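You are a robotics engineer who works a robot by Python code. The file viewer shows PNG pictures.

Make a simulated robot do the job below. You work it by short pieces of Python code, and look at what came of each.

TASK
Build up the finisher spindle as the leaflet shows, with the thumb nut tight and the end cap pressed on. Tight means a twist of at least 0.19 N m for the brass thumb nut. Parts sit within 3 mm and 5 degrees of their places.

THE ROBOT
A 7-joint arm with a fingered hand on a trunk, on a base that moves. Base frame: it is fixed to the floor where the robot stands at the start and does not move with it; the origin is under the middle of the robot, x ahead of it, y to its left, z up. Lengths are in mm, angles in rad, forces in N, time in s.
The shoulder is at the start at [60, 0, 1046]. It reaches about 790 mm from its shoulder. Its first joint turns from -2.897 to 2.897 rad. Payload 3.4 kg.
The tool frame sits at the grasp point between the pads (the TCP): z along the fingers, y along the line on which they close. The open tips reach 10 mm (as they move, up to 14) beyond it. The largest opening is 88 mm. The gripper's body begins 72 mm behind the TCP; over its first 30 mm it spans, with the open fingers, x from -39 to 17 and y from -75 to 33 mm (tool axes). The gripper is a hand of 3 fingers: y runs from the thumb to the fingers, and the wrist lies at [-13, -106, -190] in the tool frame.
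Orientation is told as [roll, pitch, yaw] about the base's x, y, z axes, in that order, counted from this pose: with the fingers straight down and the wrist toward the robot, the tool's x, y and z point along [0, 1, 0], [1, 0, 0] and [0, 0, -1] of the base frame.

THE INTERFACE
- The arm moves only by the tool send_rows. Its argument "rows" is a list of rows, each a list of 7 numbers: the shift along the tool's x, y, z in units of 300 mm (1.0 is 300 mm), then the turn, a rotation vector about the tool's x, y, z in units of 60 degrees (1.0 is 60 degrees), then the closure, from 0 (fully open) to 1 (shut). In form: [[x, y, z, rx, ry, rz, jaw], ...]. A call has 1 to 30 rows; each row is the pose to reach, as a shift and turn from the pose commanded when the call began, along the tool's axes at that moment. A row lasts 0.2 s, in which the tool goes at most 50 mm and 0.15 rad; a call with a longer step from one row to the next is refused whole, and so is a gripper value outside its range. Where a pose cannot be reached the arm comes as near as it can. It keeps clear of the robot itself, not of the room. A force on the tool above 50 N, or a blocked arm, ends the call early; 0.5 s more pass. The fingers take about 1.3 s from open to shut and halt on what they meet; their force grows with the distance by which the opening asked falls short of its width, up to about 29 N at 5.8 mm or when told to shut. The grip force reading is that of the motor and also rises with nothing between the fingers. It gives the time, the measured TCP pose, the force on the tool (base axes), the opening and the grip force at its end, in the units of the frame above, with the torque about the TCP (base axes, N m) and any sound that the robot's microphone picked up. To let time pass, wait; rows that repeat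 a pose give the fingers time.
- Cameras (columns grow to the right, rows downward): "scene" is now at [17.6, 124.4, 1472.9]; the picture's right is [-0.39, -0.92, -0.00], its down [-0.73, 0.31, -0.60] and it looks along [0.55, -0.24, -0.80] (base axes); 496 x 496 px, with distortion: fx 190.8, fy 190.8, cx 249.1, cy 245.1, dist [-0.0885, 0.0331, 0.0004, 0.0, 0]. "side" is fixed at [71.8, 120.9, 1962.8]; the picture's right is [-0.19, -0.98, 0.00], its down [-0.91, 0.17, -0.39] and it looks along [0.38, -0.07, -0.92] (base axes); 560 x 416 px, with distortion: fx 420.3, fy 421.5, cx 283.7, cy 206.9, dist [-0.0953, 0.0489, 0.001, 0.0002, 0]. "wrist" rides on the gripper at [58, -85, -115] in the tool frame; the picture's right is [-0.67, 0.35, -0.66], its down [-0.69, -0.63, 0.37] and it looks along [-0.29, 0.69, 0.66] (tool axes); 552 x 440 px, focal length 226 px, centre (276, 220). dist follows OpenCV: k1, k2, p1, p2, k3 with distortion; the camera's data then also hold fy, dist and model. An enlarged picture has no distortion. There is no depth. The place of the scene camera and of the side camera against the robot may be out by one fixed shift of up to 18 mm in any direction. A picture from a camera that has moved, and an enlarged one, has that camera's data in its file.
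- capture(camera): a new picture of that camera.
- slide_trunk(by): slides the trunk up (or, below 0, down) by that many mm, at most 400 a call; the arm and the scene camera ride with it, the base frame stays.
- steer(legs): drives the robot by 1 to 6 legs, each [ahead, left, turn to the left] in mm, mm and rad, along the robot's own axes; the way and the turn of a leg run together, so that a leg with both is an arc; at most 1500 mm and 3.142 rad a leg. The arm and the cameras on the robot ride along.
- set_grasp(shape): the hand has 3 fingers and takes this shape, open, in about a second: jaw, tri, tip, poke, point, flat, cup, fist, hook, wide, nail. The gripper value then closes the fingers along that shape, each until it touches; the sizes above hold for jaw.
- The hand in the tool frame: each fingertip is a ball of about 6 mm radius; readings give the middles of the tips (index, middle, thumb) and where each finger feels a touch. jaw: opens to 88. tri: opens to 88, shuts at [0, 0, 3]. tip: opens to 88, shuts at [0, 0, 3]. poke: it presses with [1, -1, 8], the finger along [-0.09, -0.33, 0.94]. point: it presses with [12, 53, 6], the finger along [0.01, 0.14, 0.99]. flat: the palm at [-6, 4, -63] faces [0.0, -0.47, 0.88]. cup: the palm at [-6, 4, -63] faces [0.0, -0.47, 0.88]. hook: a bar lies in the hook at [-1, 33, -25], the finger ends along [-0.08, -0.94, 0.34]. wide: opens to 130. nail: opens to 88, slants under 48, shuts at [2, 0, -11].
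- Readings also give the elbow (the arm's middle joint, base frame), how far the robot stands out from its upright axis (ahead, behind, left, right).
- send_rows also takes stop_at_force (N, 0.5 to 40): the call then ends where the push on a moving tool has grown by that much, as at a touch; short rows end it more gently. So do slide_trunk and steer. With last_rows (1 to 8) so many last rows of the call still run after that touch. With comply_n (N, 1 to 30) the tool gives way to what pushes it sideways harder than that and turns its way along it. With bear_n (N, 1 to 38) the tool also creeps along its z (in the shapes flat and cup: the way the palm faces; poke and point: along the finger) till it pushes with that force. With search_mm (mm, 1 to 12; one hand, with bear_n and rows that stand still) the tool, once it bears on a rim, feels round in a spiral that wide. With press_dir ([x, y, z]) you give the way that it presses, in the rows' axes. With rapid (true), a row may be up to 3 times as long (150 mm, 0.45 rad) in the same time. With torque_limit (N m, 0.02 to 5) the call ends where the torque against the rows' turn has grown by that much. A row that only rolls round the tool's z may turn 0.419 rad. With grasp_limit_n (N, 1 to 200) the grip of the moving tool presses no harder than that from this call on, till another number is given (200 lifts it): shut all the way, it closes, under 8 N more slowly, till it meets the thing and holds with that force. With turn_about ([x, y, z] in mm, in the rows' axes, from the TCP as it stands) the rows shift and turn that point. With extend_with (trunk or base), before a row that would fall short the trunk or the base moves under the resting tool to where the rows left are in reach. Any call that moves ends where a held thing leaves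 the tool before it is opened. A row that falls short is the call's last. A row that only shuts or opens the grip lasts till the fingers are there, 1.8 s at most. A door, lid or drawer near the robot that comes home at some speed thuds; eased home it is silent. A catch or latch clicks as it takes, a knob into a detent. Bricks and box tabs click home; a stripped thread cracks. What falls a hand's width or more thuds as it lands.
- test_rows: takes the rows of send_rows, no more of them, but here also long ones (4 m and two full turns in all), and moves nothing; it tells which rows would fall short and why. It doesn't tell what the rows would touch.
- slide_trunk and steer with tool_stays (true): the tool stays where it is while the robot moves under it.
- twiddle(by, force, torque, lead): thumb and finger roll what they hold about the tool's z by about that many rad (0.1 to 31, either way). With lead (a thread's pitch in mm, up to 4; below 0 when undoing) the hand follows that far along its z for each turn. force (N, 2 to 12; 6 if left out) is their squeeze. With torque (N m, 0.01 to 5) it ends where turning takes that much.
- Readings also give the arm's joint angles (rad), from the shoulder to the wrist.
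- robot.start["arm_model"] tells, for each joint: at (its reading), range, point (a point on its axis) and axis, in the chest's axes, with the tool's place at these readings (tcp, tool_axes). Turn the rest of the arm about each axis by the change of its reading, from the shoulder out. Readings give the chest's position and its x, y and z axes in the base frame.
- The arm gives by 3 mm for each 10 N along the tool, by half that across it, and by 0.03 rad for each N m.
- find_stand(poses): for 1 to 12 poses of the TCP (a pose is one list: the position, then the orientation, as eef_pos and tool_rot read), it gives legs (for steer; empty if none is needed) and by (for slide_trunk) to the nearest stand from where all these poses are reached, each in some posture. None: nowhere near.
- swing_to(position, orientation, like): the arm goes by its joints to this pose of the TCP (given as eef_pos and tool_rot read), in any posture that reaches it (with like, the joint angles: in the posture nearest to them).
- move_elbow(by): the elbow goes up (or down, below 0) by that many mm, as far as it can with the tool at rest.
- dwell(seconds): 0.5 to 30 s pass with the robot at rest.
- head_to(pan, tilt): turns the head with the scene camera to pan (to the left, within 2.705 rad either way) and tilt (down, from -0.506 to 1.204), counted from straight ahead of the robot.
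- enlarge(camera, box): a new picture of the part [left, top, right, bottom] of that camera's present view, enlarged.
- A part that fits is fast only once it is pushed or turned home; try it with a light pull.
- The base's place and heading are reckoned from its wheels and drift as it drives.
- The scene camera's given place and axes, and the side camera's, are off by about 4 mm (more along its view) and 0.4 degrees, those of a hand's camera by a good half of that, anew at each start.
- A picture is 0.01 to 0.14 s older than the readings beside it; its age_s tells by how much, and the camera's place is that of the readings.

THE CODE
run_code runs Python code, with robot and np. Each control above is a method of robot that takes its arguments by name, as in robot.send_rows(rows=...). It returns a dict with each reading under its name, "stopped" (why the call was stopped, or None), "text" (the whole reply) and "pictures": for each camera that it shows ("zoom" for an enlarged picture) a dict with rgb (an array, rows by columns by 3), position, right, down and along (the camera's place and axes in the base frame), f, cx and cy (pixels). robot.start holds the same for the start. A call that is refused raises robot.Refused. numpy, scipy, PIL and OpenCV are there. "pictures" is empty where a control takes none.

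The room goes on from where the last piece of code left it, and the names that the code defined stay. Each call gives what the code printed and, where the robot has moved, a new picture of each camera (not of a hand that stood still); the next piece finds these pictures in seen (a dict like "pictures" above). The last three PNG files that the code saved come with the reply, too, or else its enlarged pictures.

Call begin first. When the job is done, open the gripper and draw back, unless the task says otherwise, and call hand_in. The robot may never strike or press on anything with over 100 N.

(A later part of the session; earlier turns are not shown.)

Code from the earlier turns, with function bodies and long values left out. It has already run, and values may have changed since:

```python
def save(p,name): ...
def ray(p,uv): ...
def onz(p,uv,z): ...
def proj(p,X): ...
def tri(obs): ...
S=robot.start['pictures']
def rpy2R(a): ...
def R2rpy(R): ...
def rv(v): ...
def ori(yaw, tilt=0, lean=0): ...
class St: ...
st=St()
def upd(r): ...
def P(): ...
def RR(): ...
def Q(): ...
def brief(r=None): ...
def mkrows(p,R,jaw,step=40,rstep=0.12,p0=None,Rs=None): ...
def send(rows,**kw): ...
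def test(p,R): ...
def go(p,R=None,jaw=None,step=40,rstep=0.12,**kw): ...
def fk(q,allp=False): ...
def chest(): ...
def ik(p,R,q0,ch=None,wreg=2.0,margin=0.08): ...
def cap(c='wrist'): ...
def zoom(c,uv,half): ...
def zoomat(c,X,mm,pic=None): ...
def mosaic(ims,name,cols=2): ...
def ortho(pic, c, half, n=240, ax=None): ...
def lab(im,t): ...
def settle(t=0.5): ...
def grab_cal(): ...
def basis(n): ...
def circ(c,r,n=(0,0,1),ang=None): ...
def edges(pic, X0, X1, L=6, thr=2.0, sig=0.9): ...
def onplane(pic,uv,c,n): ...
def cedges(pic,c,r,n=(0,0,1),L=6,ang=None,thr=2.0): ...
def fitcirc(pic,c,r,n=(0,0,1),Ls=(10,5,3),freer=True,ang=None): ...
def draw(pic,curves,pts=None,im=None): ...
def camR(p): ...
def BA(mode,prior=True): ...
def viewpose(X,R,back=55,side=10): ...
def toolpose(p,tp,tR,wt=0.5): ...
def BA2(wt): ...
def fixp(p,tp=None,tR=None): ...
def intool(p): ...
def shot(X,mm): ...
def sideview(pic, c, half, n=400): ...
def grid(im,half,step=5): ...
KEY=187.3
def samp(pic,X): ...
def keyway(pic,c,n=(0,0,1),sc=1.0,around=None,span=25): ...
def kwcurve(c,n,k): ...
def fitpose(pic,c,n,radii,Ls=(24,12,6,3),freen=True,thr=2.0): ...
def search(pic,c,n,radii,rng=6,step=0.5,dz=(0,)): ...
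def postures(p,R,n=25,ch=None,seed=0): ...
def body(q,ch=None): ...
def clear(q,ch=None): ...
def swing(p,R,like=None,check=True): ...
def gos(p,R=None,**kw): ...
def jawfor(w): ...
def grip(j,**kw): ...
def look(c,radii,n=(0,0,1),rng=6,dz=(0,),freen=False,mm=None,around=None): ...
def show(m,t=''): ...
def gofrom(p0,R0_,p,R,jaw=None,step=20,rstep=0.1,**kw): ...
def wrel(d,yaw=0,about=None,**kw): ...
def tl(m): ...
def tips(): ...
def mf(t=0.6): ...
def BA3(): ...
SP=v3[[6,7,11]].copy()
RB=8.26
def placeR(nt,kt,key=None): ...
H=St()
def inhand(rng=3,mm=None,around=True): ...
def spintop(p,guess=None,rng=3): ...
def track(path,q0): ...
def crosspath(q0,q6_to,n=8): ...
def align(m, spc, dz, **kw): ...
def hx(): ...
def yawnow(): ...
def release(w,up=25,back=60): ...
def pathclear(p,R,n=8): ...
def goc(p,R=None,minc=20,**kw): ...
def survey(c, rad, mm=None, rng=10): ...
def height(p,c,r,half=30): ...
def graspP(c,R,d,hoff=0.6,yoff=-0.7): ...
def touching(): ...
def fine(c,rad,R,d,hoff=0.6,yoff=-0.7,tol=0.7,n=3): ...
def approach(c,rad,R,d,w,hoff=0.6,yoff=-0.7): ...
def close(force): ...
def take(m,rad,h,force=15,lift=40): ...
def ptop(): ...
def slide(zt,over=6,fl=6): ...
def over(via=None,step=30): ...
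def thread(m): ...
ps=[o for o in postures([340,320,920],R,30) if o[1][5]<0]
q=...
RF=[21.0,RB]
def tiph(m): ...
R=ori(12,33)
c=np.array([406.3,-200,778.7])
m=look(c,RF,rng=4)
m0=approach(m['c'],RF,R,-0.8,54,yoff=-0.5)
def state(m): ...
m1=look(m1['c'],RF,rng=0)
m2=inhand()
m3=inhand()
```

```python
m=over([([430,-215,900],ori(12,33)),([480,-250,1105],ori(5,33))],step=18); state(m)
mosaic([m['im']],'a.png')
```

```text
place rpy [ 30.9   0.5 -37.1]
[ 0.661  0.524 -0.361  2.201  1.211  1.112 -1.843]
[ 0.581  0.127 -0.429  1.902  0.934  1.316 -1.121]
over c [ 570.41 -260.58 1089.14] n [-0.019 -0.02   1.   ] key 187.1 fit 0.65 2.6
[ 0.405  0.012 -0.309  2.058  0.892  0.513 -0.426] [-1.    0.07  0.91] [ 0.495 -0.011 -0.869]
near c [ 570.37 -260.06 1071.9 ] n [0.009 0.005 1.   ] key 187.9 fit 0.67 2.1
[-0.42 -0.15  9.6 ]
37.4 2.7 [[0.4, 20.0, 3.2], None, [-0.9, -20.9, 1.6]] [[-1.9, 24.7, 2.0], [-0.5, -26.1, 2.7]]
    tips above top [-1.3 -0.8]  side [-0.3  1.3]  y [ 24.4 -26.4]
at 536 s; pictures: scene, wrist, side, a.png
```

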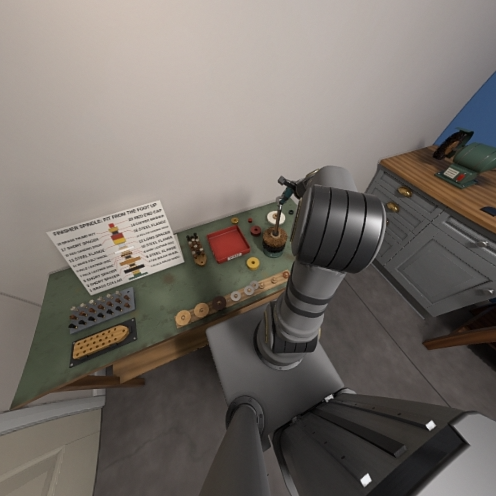

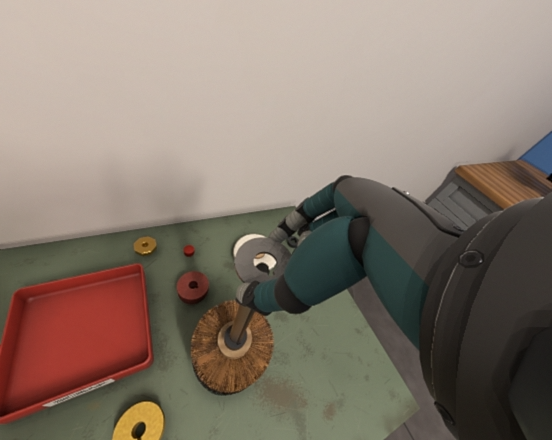

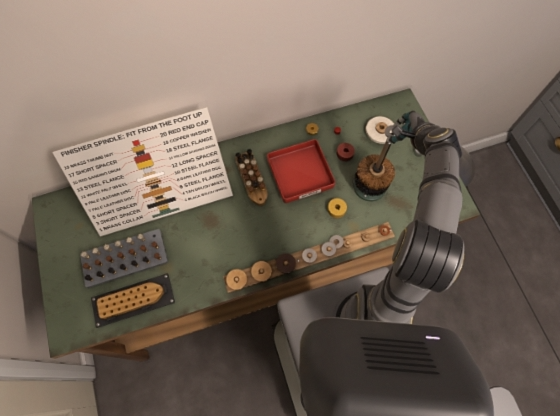

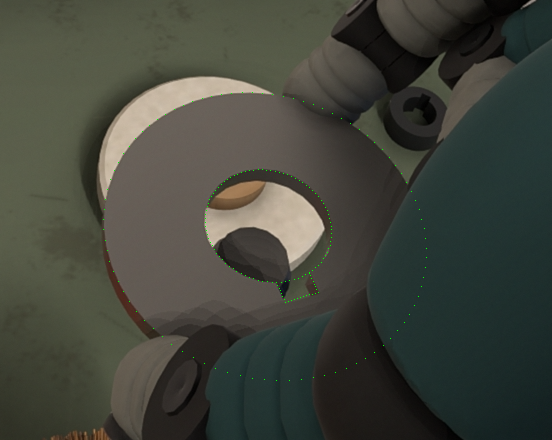

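```python
src16=r'''
def guarded():
    old=(H.ct,H.nt,H.kt); m=inhand(rng=0)
    if np.linalg.norm(H.nt-old[1])>0.035 or np.linalg.norm(H.kt-old[2])>0.045 or m['fr']<0.5 or np.linalg.norm(H.ct-old[0])>1.6:
        show(m,'doubtful'); H.ct,H.nt,H.kt=old; m['c']=m['p']['tp']+m['p']['tR']@H.ct; m['bad']=True
    return m
def thin1(m):
    assert m['fr']>0.45 and abs(m['ang']-KEY)<3 and np.linalg.norm((m['c']-SP)[:2])<3
    r=align(m,SP,-4,stop_at_force=2.5,step=3); f=mf(); assert not r['stopped'],f
    m=guarded(); show(m,'thread'); c2,fr=spintop(m['p']); print('tip',(c2-SP).round(2),round(fr,2),'off',(m['c']-c2).round(2))
    c=(SP+2*c2)/3 if fr>0.8 and np.linalg.norm(c2-SP)<1.8 else SP
    r=align(m,c,H.h-24,stop_at_force=2.5,step=3); f=mf(); assert not r['stopped'],f
    m=guarded(); show(m,'low'); print('off',(m['c']-SP).round(2))
    return m
def thin2(m,dxy=(0,0)):
    r=wrel([dxy[0],dxy[1],-(ptop()-(SP[2]+H.h-34-14))],stop_at_force=2.5,step=1.2); f=mf(); print('on key',f,round(ptop()-H.h-SP[2],1),st.r.get('touch'),st.r['width'])
    m=guarded(); show(m); return (not r['stopped']) and abs(f[2])<2,m
'''
exec(src16)
m=thin1(m); ims=[m['im']]
ok,m=thin2(m); ims.append(m['im']); mosaic(ims,'a.png')
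```

```text
doubtful c [ 571.26 -260.35 1055.52] n [-0.12  -0.028  0.992] key 197.2 fit 0.3 2.0
thread c [ 571.18 -260.39 1057.86] n [-0.12  -0.028  0.992] key 197.2 fit 0.3 2.0
tip [-0.48 -0.21  0.  ] 0.96 off [ 0.87 -0.26 -4.45]
low c [ 570.83 -259.32 1040.94] n [-0.008 -0.011  1.   ] key 187.5 fit 0.5 2.3
off [  0.04   0.6  -21.37]
on key [ 0.08  0.05 -0.54] -47.4 [[-0.3, 19.9, 3.3], None, [-0.5, -21.0, 2.1]] 37.4
doubtful c [ 571.38 -258.21 1018.44] n [ 0.013 -0.037  0.999] key 191.9 fit 0.21 1.2
 c [ 570.83 -258.83 1017.24] n [ 0.013 -0.037  0.999] key 191.9 fit 0.21 1.2
at 546 s; pictures: scene, wrist, side, a.png
```

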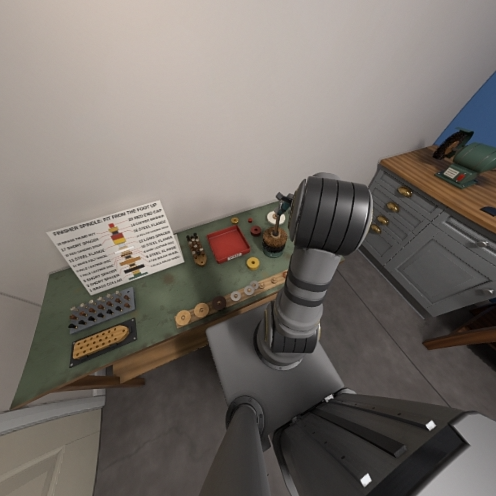

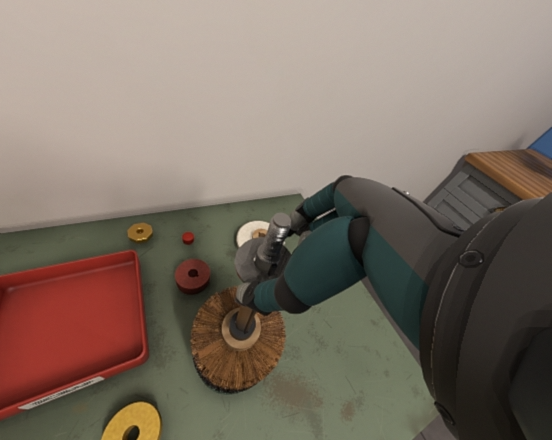

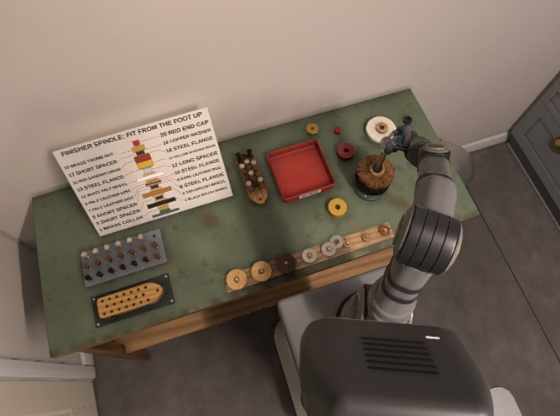

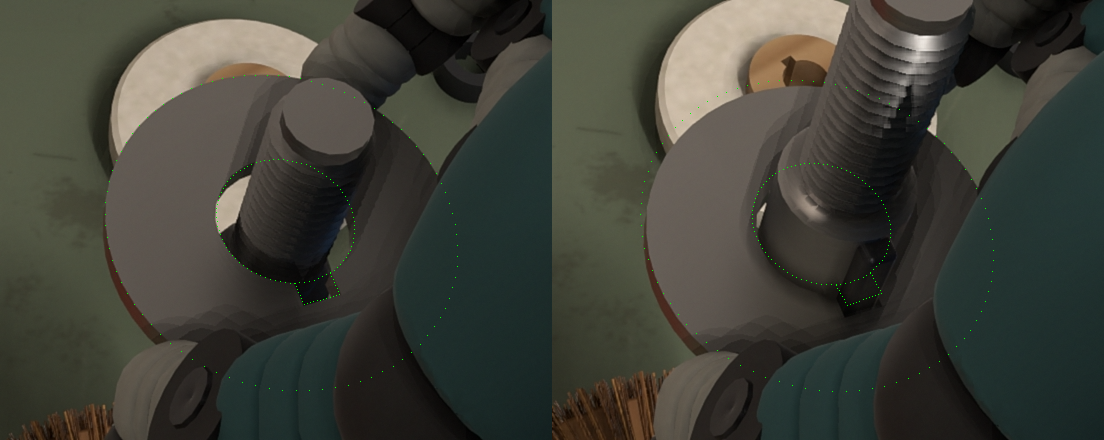

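```python
src17=r'''
def slide(zt,over=5,fl=6,fs=3.5,step=5):
    f=np.zeros(3)
    while ptop()-zt>9:
        dz=min(45,ptop()-zt-6); corr=np.clip(f[:2]*0.4,-1,1)*(np.abs(f[:2])>0.7)
        tx=test(P()+[0,0,-dz],RR()); assert 'every row is in reach' in tx,tx
        r=wrel([corr[0],corr[1],-dz],stop_at_force=fl,step=step); f=mf(); print(f,round(ptop(),1),st.r.get('touch'),st.r['width'],Q()[4:].round(2))
        if r['stopped']: return False
    r=wrel([0,0,-(ptop()-zt+over)],stop_at_force=fs,step=1.0); f=mf(); print('seat',f,round(ptop(),1),st.r.get('touch'))
    return True
'''
exec(src17)
ok=slide(892.4,over=0.5,fl=3.5,fs=2.2,step=4)
mosaic([zoom('wrist',(255,265),70),zoomat('side',P(),60,S['side'])],'a.png')
```

```text
[-0.06 -0.25 -0.28] 972.5 [[0.2, 20.1, 3.2], None, [-1.3, -20.9, 2.1]] 37.4 [ 1.69  0.41 -1.26]
[0.01 0.53 0.  ] 927.8 [[-1.7, 21.2, 3.1], None, [-0.6, -21.5, 2.8]] 37.4 [ 2.    0.47 -1.57]
[ 0.16 -0.18  0.04] 899.2 [[-0.3, 21.5, 2.9], None, [-1.1, -21.3, 3.0]] 37.4 [ 2.14  0.52 -1.7 ]
seat [-0.04 -0.23  0.6 ] 892.7 [[-0.5, 20.8, 2.5], None, [-0.7, -20.7, 3.0]]
at 558 s; pictures: scene, wrist, side, a.png
```

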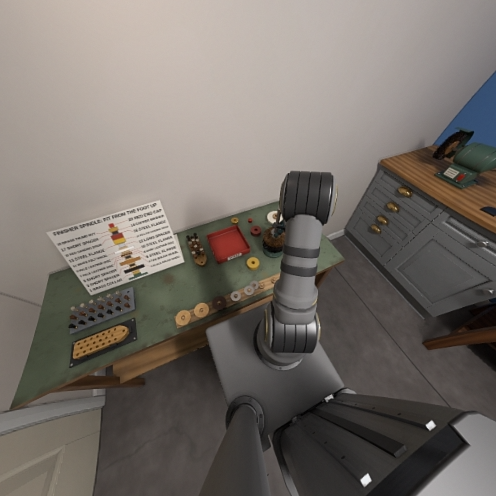

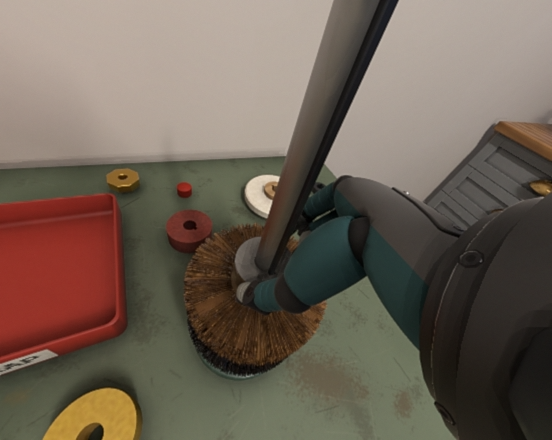

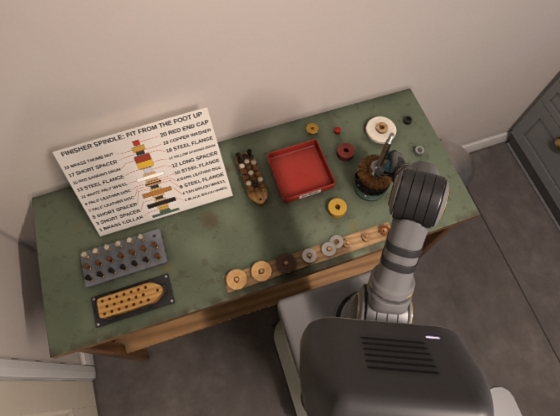

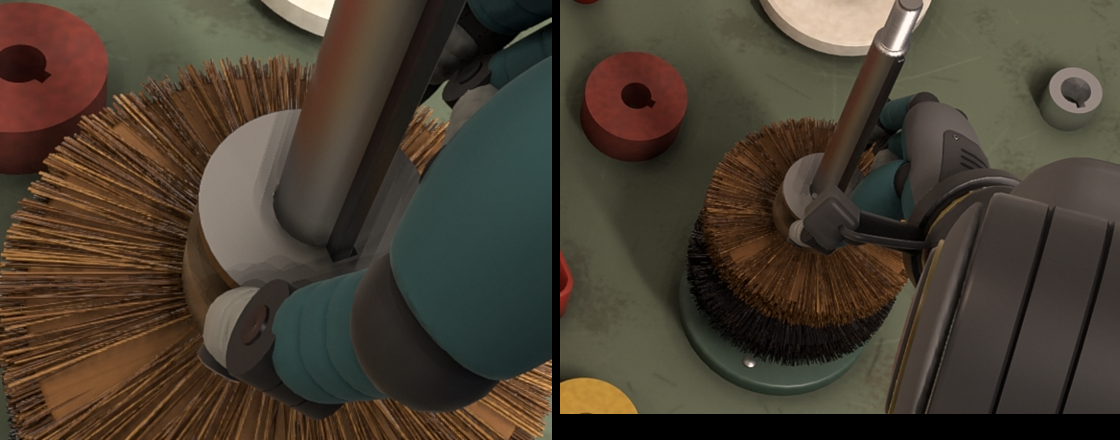

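```python
release(58,up=20,back=70)
goc([490,-300,980],ori(-15,33)); goc([490,-150,980],ori(5,33)); goc([520,40,950],ori(15,33)); print(Q())
R=ori(-45,33); pl2=np.array([362.7,122.5,780.7])
ps=[o for o in postures([380,140,850],R,30) if o[1][5]<0]
for m_,q,el in ps[:3]: print(round(m_,2),q.round(2),el.round())
q=ps[0][1]
for p,y in [(pl2,-45),([400,130,850],-35),([480,80,870],-10),([520,0,900],15),([540,-100,1100],18),(SP+[0,0,30],18),(SP-[0,0,165],18)]:
    q,e=ik(p,ori(y,33),q,wreg=3); print(p,y,q.round(2),round(e,1),clear(q))
```

```text
t 560.1 p [571.2, -257.4, 894.0] rot [0.524, 0.006, -0.657] F [0.5, 0.0, 0.4] T [0.0, 0.02, 0.0] w 59.5 g 0.1 
Traceback (most recent call last):
  File "code75", line 3, in <module>
    goc([490,-300,980],ori(-15,33)); goc([490,-150,980],ori(5,33)); goc([520,40,950],ori(15,33)); print(Q())
                                     ~~~^^^^^^^^^^^^^^^^^^^^^^^^^^
Exception: not clear [ 18 381 227]
at 566 s; pictures: scene, wrist, side
```

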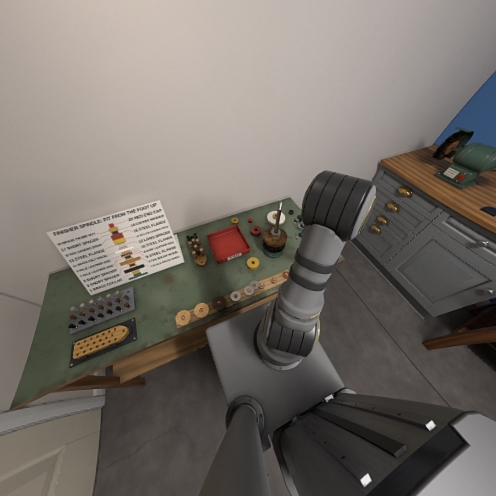

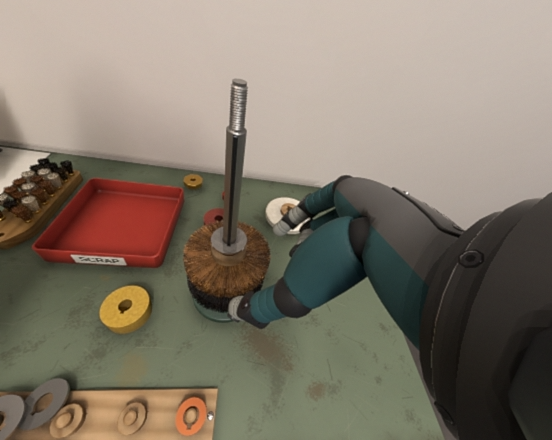

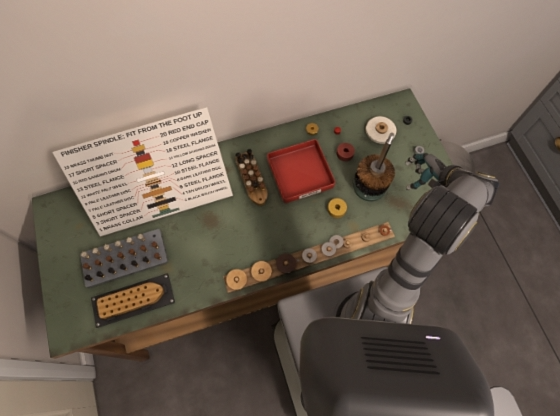

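```python
goc([460,-270,970],ori(5,33)); goc([470,-150,970],ori(12,33)); goc([530,40,950],ori(18,33)); print(Q())
R=ori(-45,33); pl2=np.array([362.7,122.5,780.7])
ps=[o for o in postures([380,140,850],R,30) if o[1][5]<0]
for m_,q,el in ps[:3]: print(round(m_,2),q.round(2),el.round())
q=ps[0][1]
for p,y in [(pl2,-45),([400,130,850],-35),([480,80,870],-10),([520,0,900],15),([540,-100,1100],18),(SP+[0,0,30],18),(SP-[0,0,165],18)]:
    q,e=ik(p,ori(y,33),q,wreg=3); print(p,y,q.round(2),round(e,1),clear(q))
```

```text
[ 0.168  0.314  0.047  2.238  1.534  0.635 -1.457]
0.14 [-1.24  0.58 -0.09  2.43  1.58 -0.78  0.64] [ 189.   66. 1305.]
0.14 [-1.31  0.59 -0.15  2.43  1.59 -0.75  0.64] [ 181.   69. 1305.]
0.14 [-1.39  0.59 -0.22  2.43  1.62 -0.71  0.64] [ 170.   72. 1303.]
[362.7 122.5 780.7] -45 [-1.27  0.88 -0.06  2.36  1.41 -0.8   0.97] 0.1 (367, 245, 27)
[400, 130, 850] -35 [-1.21  0.58 -0.18  2.49  1.24 -0.72  0.74] 7.1 (357, 215, 94)
[480, 80, 870] -10 [-0.51  0.49 -0.22  2.49 -0.17 -0.64  1.01] 13.5 (254, 163, 114)
[520, 0, 900] 15 [-0.26  0.52 -0.52  2.28 -1.31 -0.9   1.43] 0.1 (109, 207, 146)
[540, -100, 1100] 18 [-0.2   0.14 -0.77  1.94 -2.11 -1.17  2.12] 0.1 (110, 346, 281)
[ 570.78832099 -259.91704682 1092.30688054] 18 [ 0.34  0.62 -0.7   1.38 -1.96 -1.6   1.97] 0.1 (47, 476, 281)
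[ 570.78832099 -259.91704682  897.30688054] 18 [ 0.42  0.97 -0.57  1.49 -1.77 -1.38  1.6 ] 0.0 (21, 437, 144)
at 571 s; pictures: scene, wrist, side
```

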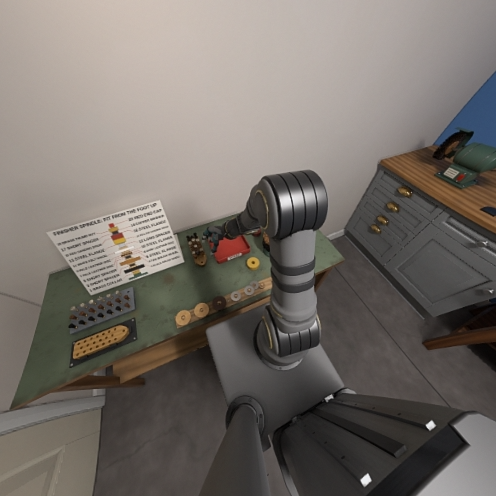

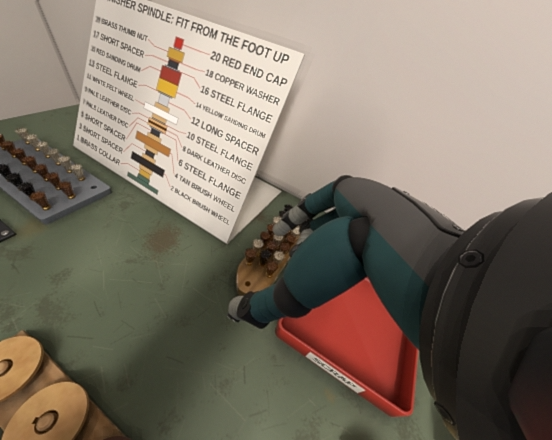

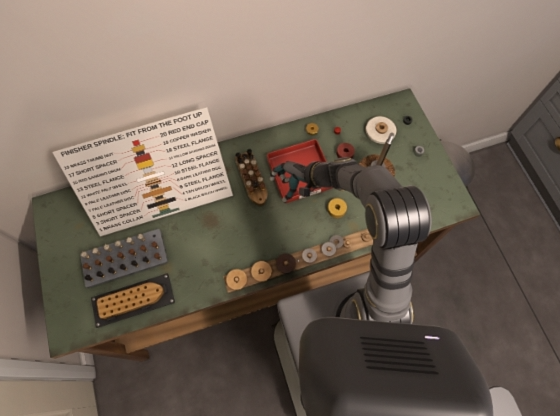

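```python
swing([470,130,920],R,like=[-1.0,0.45,-0.1,2.2,1.7,-0.6,0.3]); print(Q())
RL=[29.1,RB]
goc(pl2+[0,8,50],R,jaw=jawfor(68)); settle(); m=look(pl2,RL,rng=4); show(m); print(Q())
m0=approach(m['c'],RL,R,0.0,68,hoff=0.8,yoff=-0.5); state(m0)
grip(jawfor(62),grasp_limit_n=3); settle(); m1=look(m0['c'],RL,rng=0); show(m1); state(m1)
mosaic([m1['im'],zoom('wrist',(255,265),90)],'a.png')
```

```text
swing [-0.99  0.34 -0.17  2.38  1.56 -0.68  0.23] 0.0 clear [129 159 133]
[-0.958  0.34  -0.138  2.375  1.56  -0.688  0.229]
Traceback (most recent call last):
  File "code77", line 4, in <module>
    goc(pl2+[0,8,50],R,jaw=jawfor(68)); settle(); m=look(pl2,RL,rng=4); show(m); print(Q())
    ~~~^^^^^^^^^^^^^^^^^^^^^^^^^^^^^^^
Exception: would fall short: row 4 (row 4: the arm would meet the robot's body; short by 35.0 mm and 0.0 rad; the last pose is in reach with the trunk moved by -50.0 mm; with extend_with the robot looks for a place from which the rows are in reach)
fingertips at the last pose, as now bent (base frame): [[389.0, 107.0, 827.0], [341.0, 113.0, 859.0], [338.0, 157.0, 827.0]]
at 573 s; pictures: scene, wrist, side
```

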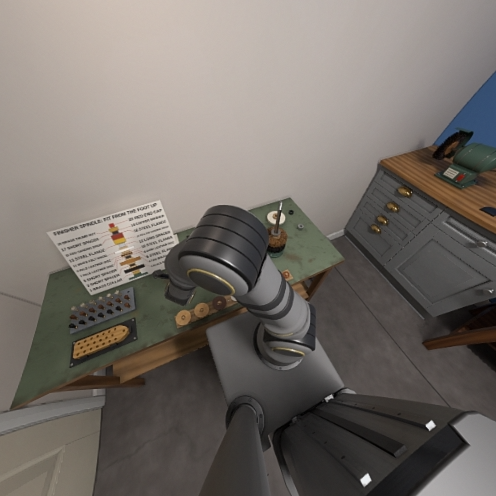

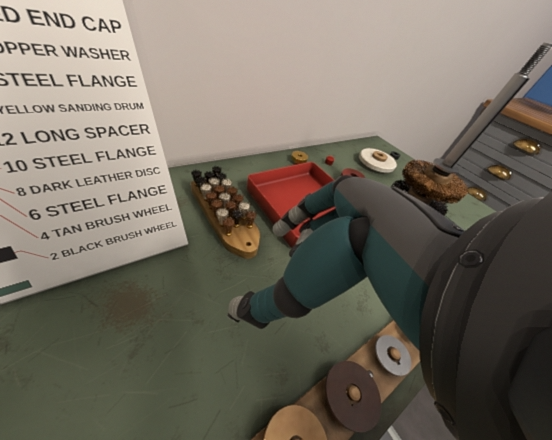

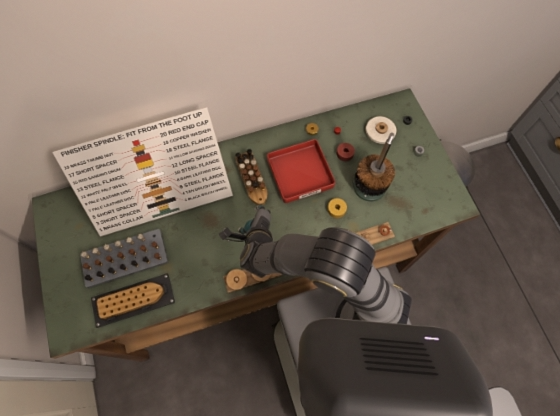

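```python
r=upd(robot.steer(legs=[[-40,-98,0]],stop_at_force=15)); brief(); print(r['robot x, y, heading'],r['chest position'])
src18=r'''
def reloc(views):
    global SP
    cs=[]
    for p,R in views:
        goc(p,R); settle(); pc=shot(SP-[0,0,5],28); c,fr=spintop(pc,rng=7); print((c-SP).round(2),round(fr,2))
        if fr>0.8: cs.append(c)
    SP=np.mean(cs,axis=0); print('SP',SP.round(2),np.std(cs,axis=0).round(2)); return pc
'''
exec(src18)
goc([500,60,900],ori(-30,33)); print(Q())
goc([540,0,900],ori(-5,33)); print(Q())
goc([520,-60,950],ori(15,33)); print(Q())
goc([520,-140,1110],ori(12,33)); print(Q())
pc=reloc([(viewpose(SP,ori(y,33),back=b,side=s),ori(y,33)) for y,b,s in [(18,55,15),(10,60,20),(0,55,12),(22,65,22)]]); print(Q())
mosaic([draw(pc,[circ(SP,4.98)])],'a.png')
```

```text
t 575.6 p [441.3, 26.6, 918.7] rot [0.575, -0.001, -0.79] F [-0.3, -0.7, 0.6] T [0.01, 0.02, -0.02] w 59.5 g 0.1 
[61.3, -213.7, 0.116] [62.1, -210.4, 1106.9]
[-0.829  0.503 -0.194  2.206  1.079 -0.478  0.353]
[-0.052  0.496  0.15   2.21  -0.337 -0.4    0.929]
[ 0.511  0.382  0.438  2.196 -1.634 -0.471  1.688]
[ 0.585 -0.003  0.251  2.023 -2.182 -0.904  2.375]
[-0.58 -2.16  0.  ] 0.99
[ 0.07 -1.41  0.  ] 0.99
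[-0.11 -1.38  0.  ] 0.98
[ 0.01 -0.81  0.  ] 1.0
SP [ 570.63 -261.36 1062.31] [0.26 0.48 0.  ]
[ 0.785  0.414  0.119  1.515 -2.313 -1.326  2.136]
at 588 s; pictures: scene, wrist, side, a.png
```

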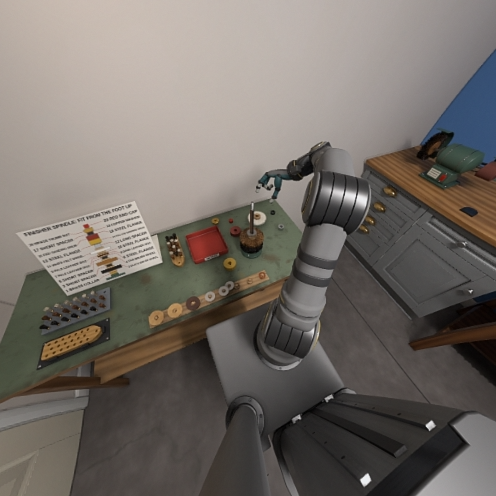

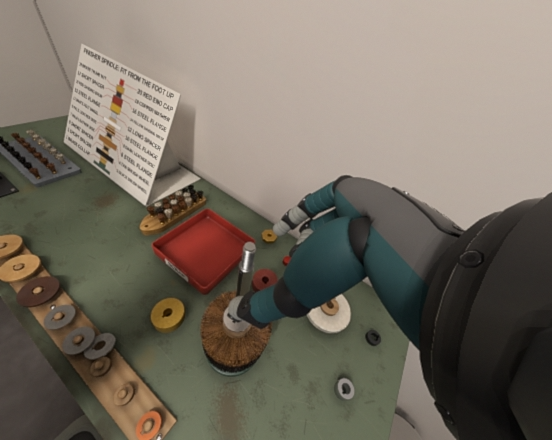

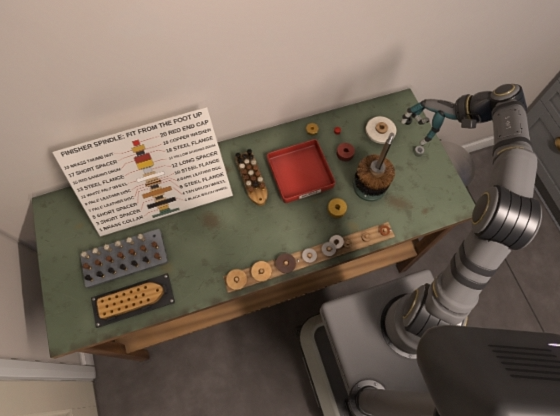

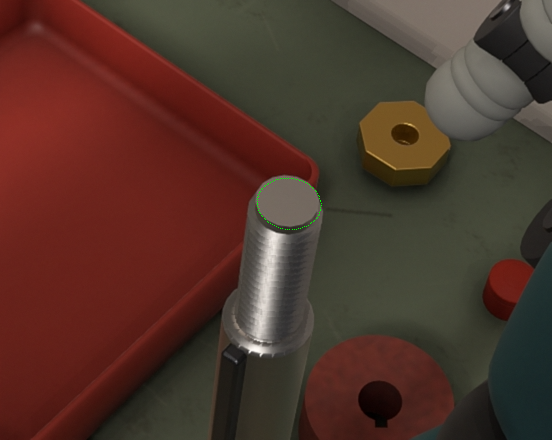

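```python
def toleft():
    goc([520,-140,1110],ori(12,33)); goc([520,-60,950],ori(15,33)); goc([540,0,900],ori(-5,33)); goc([490,60,880],ori(-30,33)); print(Q())
toleft()
R=ori(-45,33); RL=[29.1,RB]
goc(pl2+[0,8,50],R,jaw=jawfor(68)); settle(); m=look(pl2,RL,rng=4); show(m); print(Q())
m0=approach(m['c'],RL,R,0.0,68,hoff=0.8,yoff=-0.5); state(m0)
grip(jawfor(62),grasp_limit_n=3); settle(); m1=look(m0['c'],RL,rng=0); show(m1); state(m1)
mosaic([m1['im'],zoom('wrist',(255,265),90)],'a.png')
```

```text
[-0.728  0.553 -0.061  2.225  1.    -0.567  0.426]
 c [362.98 120.1  779.51] n [ 0.001 -0.     1.   ] key 289.4 fit 0.44 2.8
[-1.052  0.784  0.147  2.035  1.686 -0.932  0.4  ]
err [-0.43  0.63 -2.87] F [ 0.13  0.22 -0.08] None 0.76
err [-0.44 -0.31 -0.46] F [0.03 0.17 0.2 ] None 0.76
err [ 0.37 -0.13 -0.01] F [-0.06  0.02 -0.32] None 0.76
69.3 0.0 None [[-0.2, 39.5, 3.3], [0.2, -41.3, 2.5]]
    tips above top [-2.9 -2. ]  side [0.7 0.6]  y [ 39.6 -41.2]
 c [362.98 120.29 779.5 ] n [ 0.001 -0.001  1.   ] key 124.6 fit 0.76 6.2
66.0 0.1 None [[-0.4, 37.1, 4.1], [0.4, -38.1, 3.3]]
    tips above top [-3.7 -2.5]  side [0.9 1.2]  y [ 37.3 -37.9]
at 603 s; pictures: scene, wrist, side, a.png
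```

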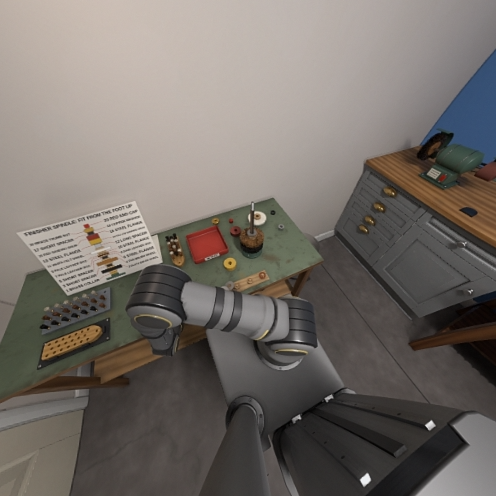

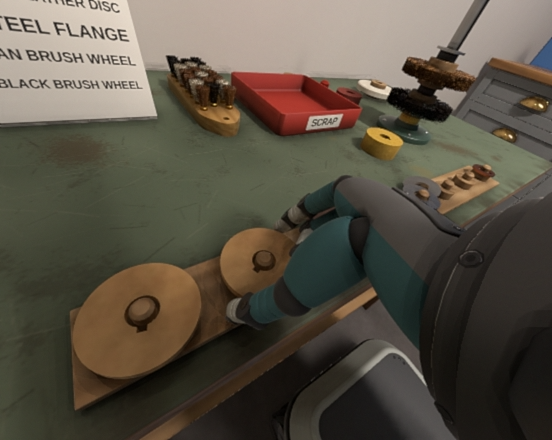

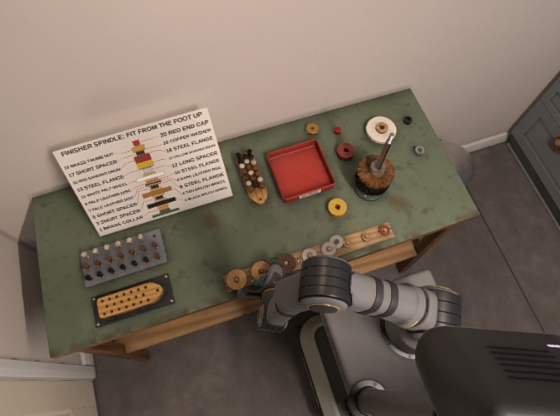

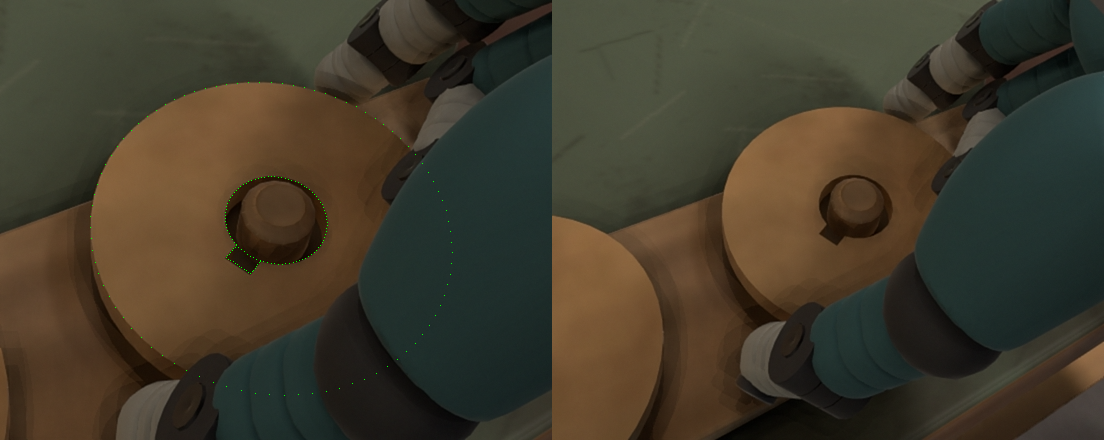

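```python
src19=r'''
def thintake(m1,rad,h,force=3):
    H.ct,H.nt,H.kt=tl(m1); H.rad=rad; H.h=h
    grip(1.0,grasp_limit_n=force)
    for i in range(4):
        f=mf(0.8)
        if st.r['grasp_force']>0.7*force: break
    m2=inhand(); show(m2,'closed'); state(m2); assert m2['fr']>0.5 and m2['n'][2]>0.993
    r=wrel([0,0,3.5],step=1); print(mf(0.8)); m2=inhand(); show(m2,'3mm'); assert m2['fr']>0.5 and m2['n'][2]>0.99 and not r['stopped']
    r=wrel([0,0,12],step=1.5); print(mf(1.5)); m3=inhand(); show(m3,'held'); state(m3); assert m3['fr']>0.5 and m3['n'][2]>0.99
    return m2,m3
'''
exec(src19)
wrel([0,0,1.0]); settle(); m1=look(m1['c'],RL,rng=0); state(m1)
m2,m3=thintake(m1,RL,5,force=3.5)
mosaic([m2['im'],m3['im']],'a.png')
```

```text
66.1 0.1 None [[-0.4, 37.1, 4.1], [0.4, -38.1, 3.3]]
    tips above top [-2.7 -1.5]  side [1.2 1.5]  y [ 37.7 -37.5]
closed c [363.79 118.36 779.19] n [ 0.002 -0.006  1.   ] key 123.9 fit 0.73 2.9
56.2 3.5 [[-0.3, 28.5, 4.2], None, [0.0, -29.5, 2.6]] [[0.2, 32.0, 3.7], [0.0, -34.0, 3.2]]
    tips above top [-2.1 -2. ]  side [1.8 1.3]  y [ 31.7 -34.3]
[-0.19 -0.17  0.15]
3mm c [362.6  119.04 783.08] n [-0.002 -0.01   1.   ] key 123.9 fit 0.72 2.9
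[-0.02  0.06 -0.17]
held c [362.61 117.69 794.88] n [-0.002 -0.007  1.   ] key 124.0 fit 0.73 2.8
56.2 3.3 [[0.1, 27.5, 3.2], None, [-0.8, -28.9, 3.1]] [[0.2, 32.0, 3.7], [0.0, -34.0, 3.2]]
    tips above top [-2.1 -1.9]  side [1.8 1.3]  y [ 31.6 -34.4]
at 611 s; pictures: scene, wrist, side, a.png
```

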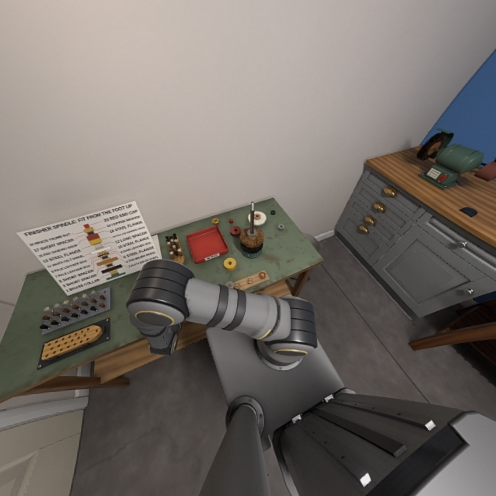

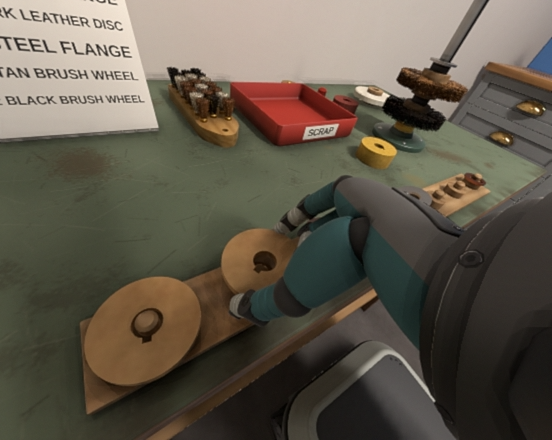

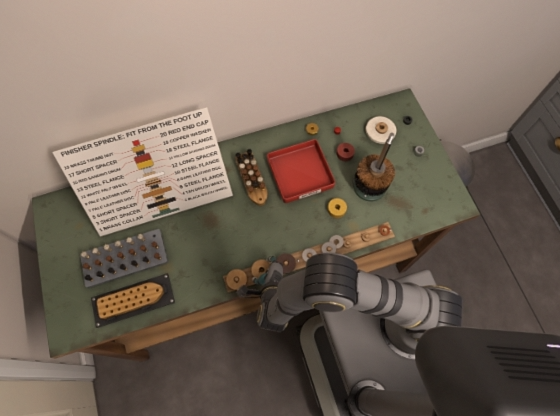

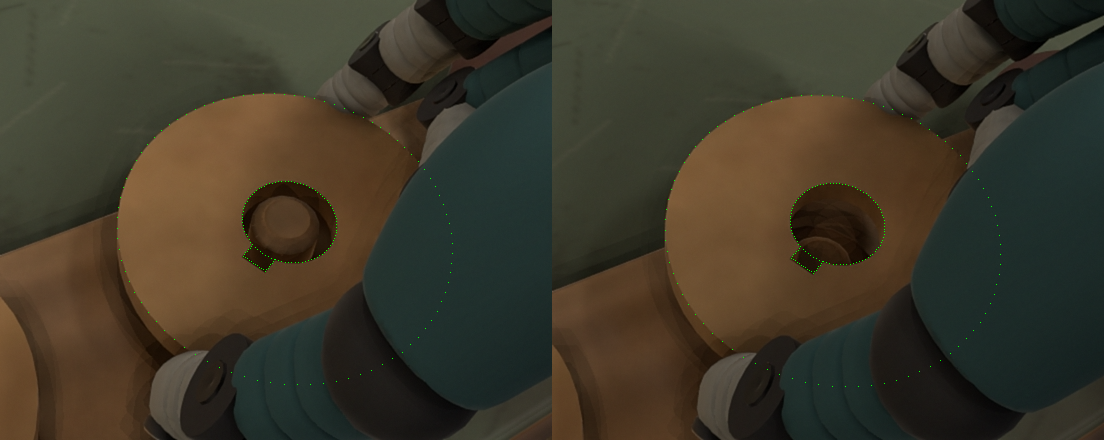

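```python
wrel([0,0,30],step=6)
VIA=[([490,60,880],ori(-30,33)),([540,0,900],ori(-5,33)),([520,-60,950],ori(15,33)),([520,-140,1110],ori(15,33))]
m=over(VIA,step=20); state(m); ims=[m['im']]
m=thin1(m); ims.append(m['im'])
ok,m=thin2(m); ims.append(m['im'])
if ok: ok=slide(897.7,over=0.5,fl=3.5,fs=2.2,step=4); ims.append(zoom('wrist',(255,265),70))
mosaic(ims,'a.png')
```

```text
place rpy [32.5 -0.1 18.4]
[-0.745  0.552 -0.086  2.225  0.995 -0.553  0.443]
[-0.054  0.51   0.159  2.203 -0.295 -0.405  0.89 ]
[ 0.525  0.394  0.452  2.19  -1.634 -0.469  1.686]
[ 0.602  0.01   0.267  2.007 -2.178 -0.935  2.337]
over c [ 570.97 -261.71 1090.35] n [ 0.014 -0.038  0.999] key 186.9 fit 0.69 2.9
[ 0.749  0.401  0.192  1.573 -2.314 -1.159  2.213] [0.8  0.19 1.07] [ 0.501  0.001 -0.865]
near c [ 569.29 -261.73 1074.09] n [0.004 0.003 1.   ] key 187.1 fit 0.74 2.6
[-1.34 -0.37 11.79]
54.7 3.4 [[0.0, 28.2, 4.4], None, [1.5, -29.0, 3.3]] [[0.5, 32.5, 4.3], [-0.3, -33.7, 2.8]]
    tips above top [-2.8 -2.4]  side [ 1.3 -0.1]  y [ 32.3 -33.9]
thread c [ 571.61 -261.07 1058.44] n [ 0.002 -0.007  1.   ] key 187.8 fit 0.71 2.4
tip [-0.22  0.02  0.  ] 1.0 off [ 1.19  0.26 -3.86]
low c [ 569.74 -260.77 1043.69] n [ 0.003 -0.002  1.   ] key 187.2 fit 0.66 2.3
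off [ -0.89   0.59 -18.62]
on key [-0.14 -0.12  0.27] -49.0 [[-0.1, 28.2, 4.7], None, [1.1, -28.5, 3.2]] 54.5
 c [ 570.51 -260.23 1018.4 ] n [-0.008 -0.003  1.   ] key 186.5 fit 0.53 2.6
[-0.3  -0.38 -0.28] 973.6 [[-0.5, 27.6, 4.5], None, [0.9, -29.1, 3.6]] 54.5 [-2.21 -0.92  1.91]
[-0.04 -0.12 -0.41] 928.5 [[0.0, 28.2, 4.1], None, [0.9, -29.1, 2.9]] 54.5 [-2.18 -0.84  1.81]
[ 1.02 -0.06 -0.28] 903.6 [[-0.3, 28.5, 3.6], None, [1.3, -28.1, 3.4]] 54.6 [-2.16 -0.8   1.75]
seat [ 0.63  0.15 -0.09] 898.2 [[0.3, 27.5, 4.6], None, [-0.3, -29.0, 3.6]]
at 646 s; pictures: scene, wrist, side, a.png
```

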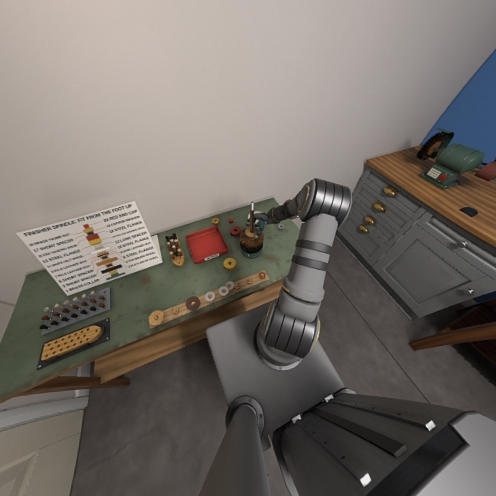

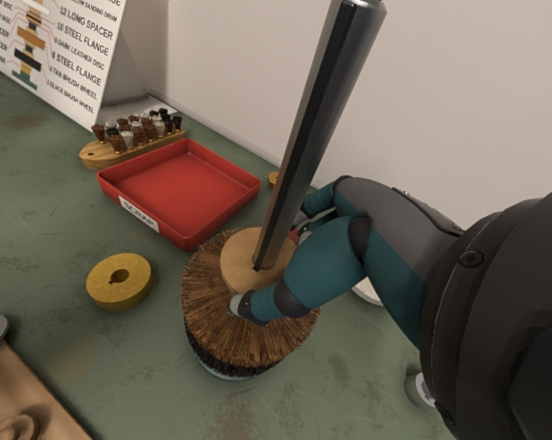

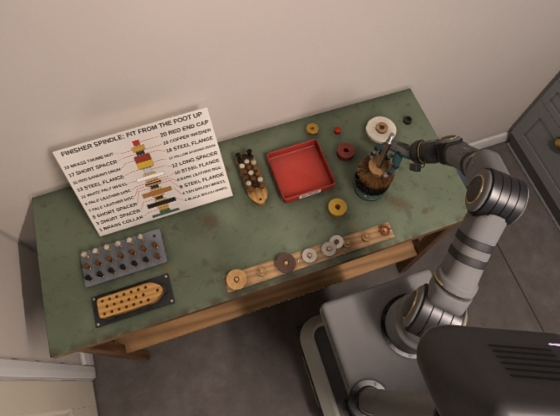

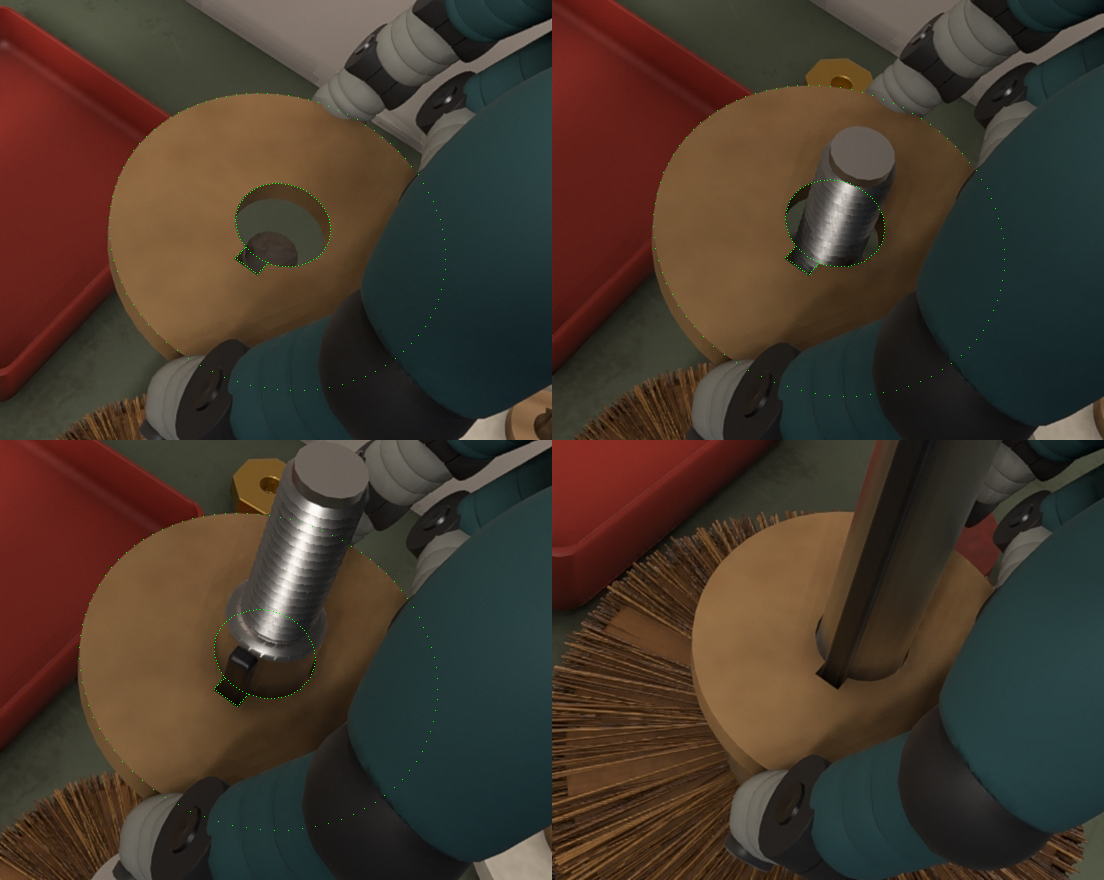

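```python
src20=r'''
def stacktop(z,rad):
    c=np.r_[SP[:2],z]; p=shot(c,rad*1.6+5); best=[]
    for zz in np.arange(z-5,z+5.01,0.25):
        ang=np.linspace(0,2*np.pi,120,endpoint=False); er=np.c_[np.cos(ang),np.sin(ang),0*ang]; cc=np.r_[SP[:2],zz]
        v=samp(p,np.stack([cc+(rad-.3)*er,cc+(rad+.3)*er])); best.append((np.sqrt(np.linalg.norm(v[0]-v[1],axis=1)).mean(),zz))
    zz=max(best)[1]; print('stack top',zz); return draw(p,[circ(np.r_[SP[:2],zz],rad)])
def thinpre(c,rad,R,d,dia):
    goc(np.array(c)+[0,0,50]-hx()*0,R,jaw=jawfor(dia+10)); settle(); m=look(c,rad,rng=4); show(m); print(Q())
    m0=approach(m['c'],rad,R,d,dia+10,hoff=0.3,yoff=-0.5); state(m0)
    grip(jawfor(dia+4),grasp_limit_n=3); settle(); m1=look(m0['c'],rad,rng=0); show(m1); state(m1); return m1
def level(m1,rad,want):
    for i in range(3):
        ct,nt,kt=tl(m1); e=want-((tips()[[0,2]]-ct)@nt).mean()
        if abs(e)<0.45: break
        wrel([0,0,e]); settle(); m1=look(m1['c'],rad,rng=0); state(m1)
    return m1
'''
exec(src20)
release(72,up=20,back=70); im=stacktop(897.7,29.1)
goc(P()+[-20,0,200]); toleft()
R=ori(-48,33); dk=np.array([372.7,46.3,779.7])
m1=thinpre(dk,RL,R,-0.5,58); m1=level(m1,RL,-2.2)
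mosaic([im,m1['im']],'a.png')
```

```text
t 647.9 p [571.0, -261.7, 899.0] rot [0.517, -0.008, 0.321] F [-0.1, 0.5, 0.1] T [-0.02, -0.04, 0.03] w 72.9 g 0.1 
stack top 897.2
[-0.766  0.559 -0.101  2.217  1.005 -0.553  0.449]
 c [370.08  48.27 782.88] n [-0.065 -0.     0.998] key 125.4 fit 0.38 2.0
[-0.986  0.695  0.098  2.316  1.506 -0.881  0.635]
err [ 1.17 -2.67 -7.16] F [0.4  0.09 0.24] None 0.62
err [ 0.35 -0.08 -0.71] F [-0.12  0.05  0.17] None 0.64
err [ 0.2   0.31 -0.29] F [-0.24  0.1  -0.16] None 0.65
69.9 0.1 None [[0.3, 40.1, 4.1], [-0.5, -41.5, 2.7]]
    tips above top [-2.5 -1.7]  side [1.8 0.4]  y [ 40.7 -40.9]
 c [374.22  46.04 774.94] n [-0.141 -0.001  0.99 ] key 292.0 fit 0.35 3.2
64.8 0.1 None [[-0.3, 36.9, 3.8], [0.5, -36.7, 2.7]]
    tips above top [-1.8  6.5]  side [1.  1.2]  y [ 35.7 -37.9]
64.8 0.1 [None, None, [-3.5, -41.0, 9.0]] [[-0.3, 36.9, 3.8], [0.1, -37.4, 2.6]]
    tips above top [-5.2 -3.9]  side [-0.7 -1. ]  y [ 37.6 -36.7]
64.8 0.1 None [[-0.3, 36.9, 3.8], [0.1, -37.4, 2.6]]
    tips above top [0.8 2.1]  side [-0.8 -1.1]  y [ 34.1 -40.2]
61.4 1.5 [[-4.0, 39.4, 8.6], None, [-3.1, -40.4, 8.5]] [[1.2, 36.9, 4.0], [0.9, -35.9, 3.0]]
    tips above top [-2.2 -1.3]  side [ 0.4 -0.4]  y [ 34.9 -37.9]
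at 673 s; pictures: scene, wrist, side, a.png
```

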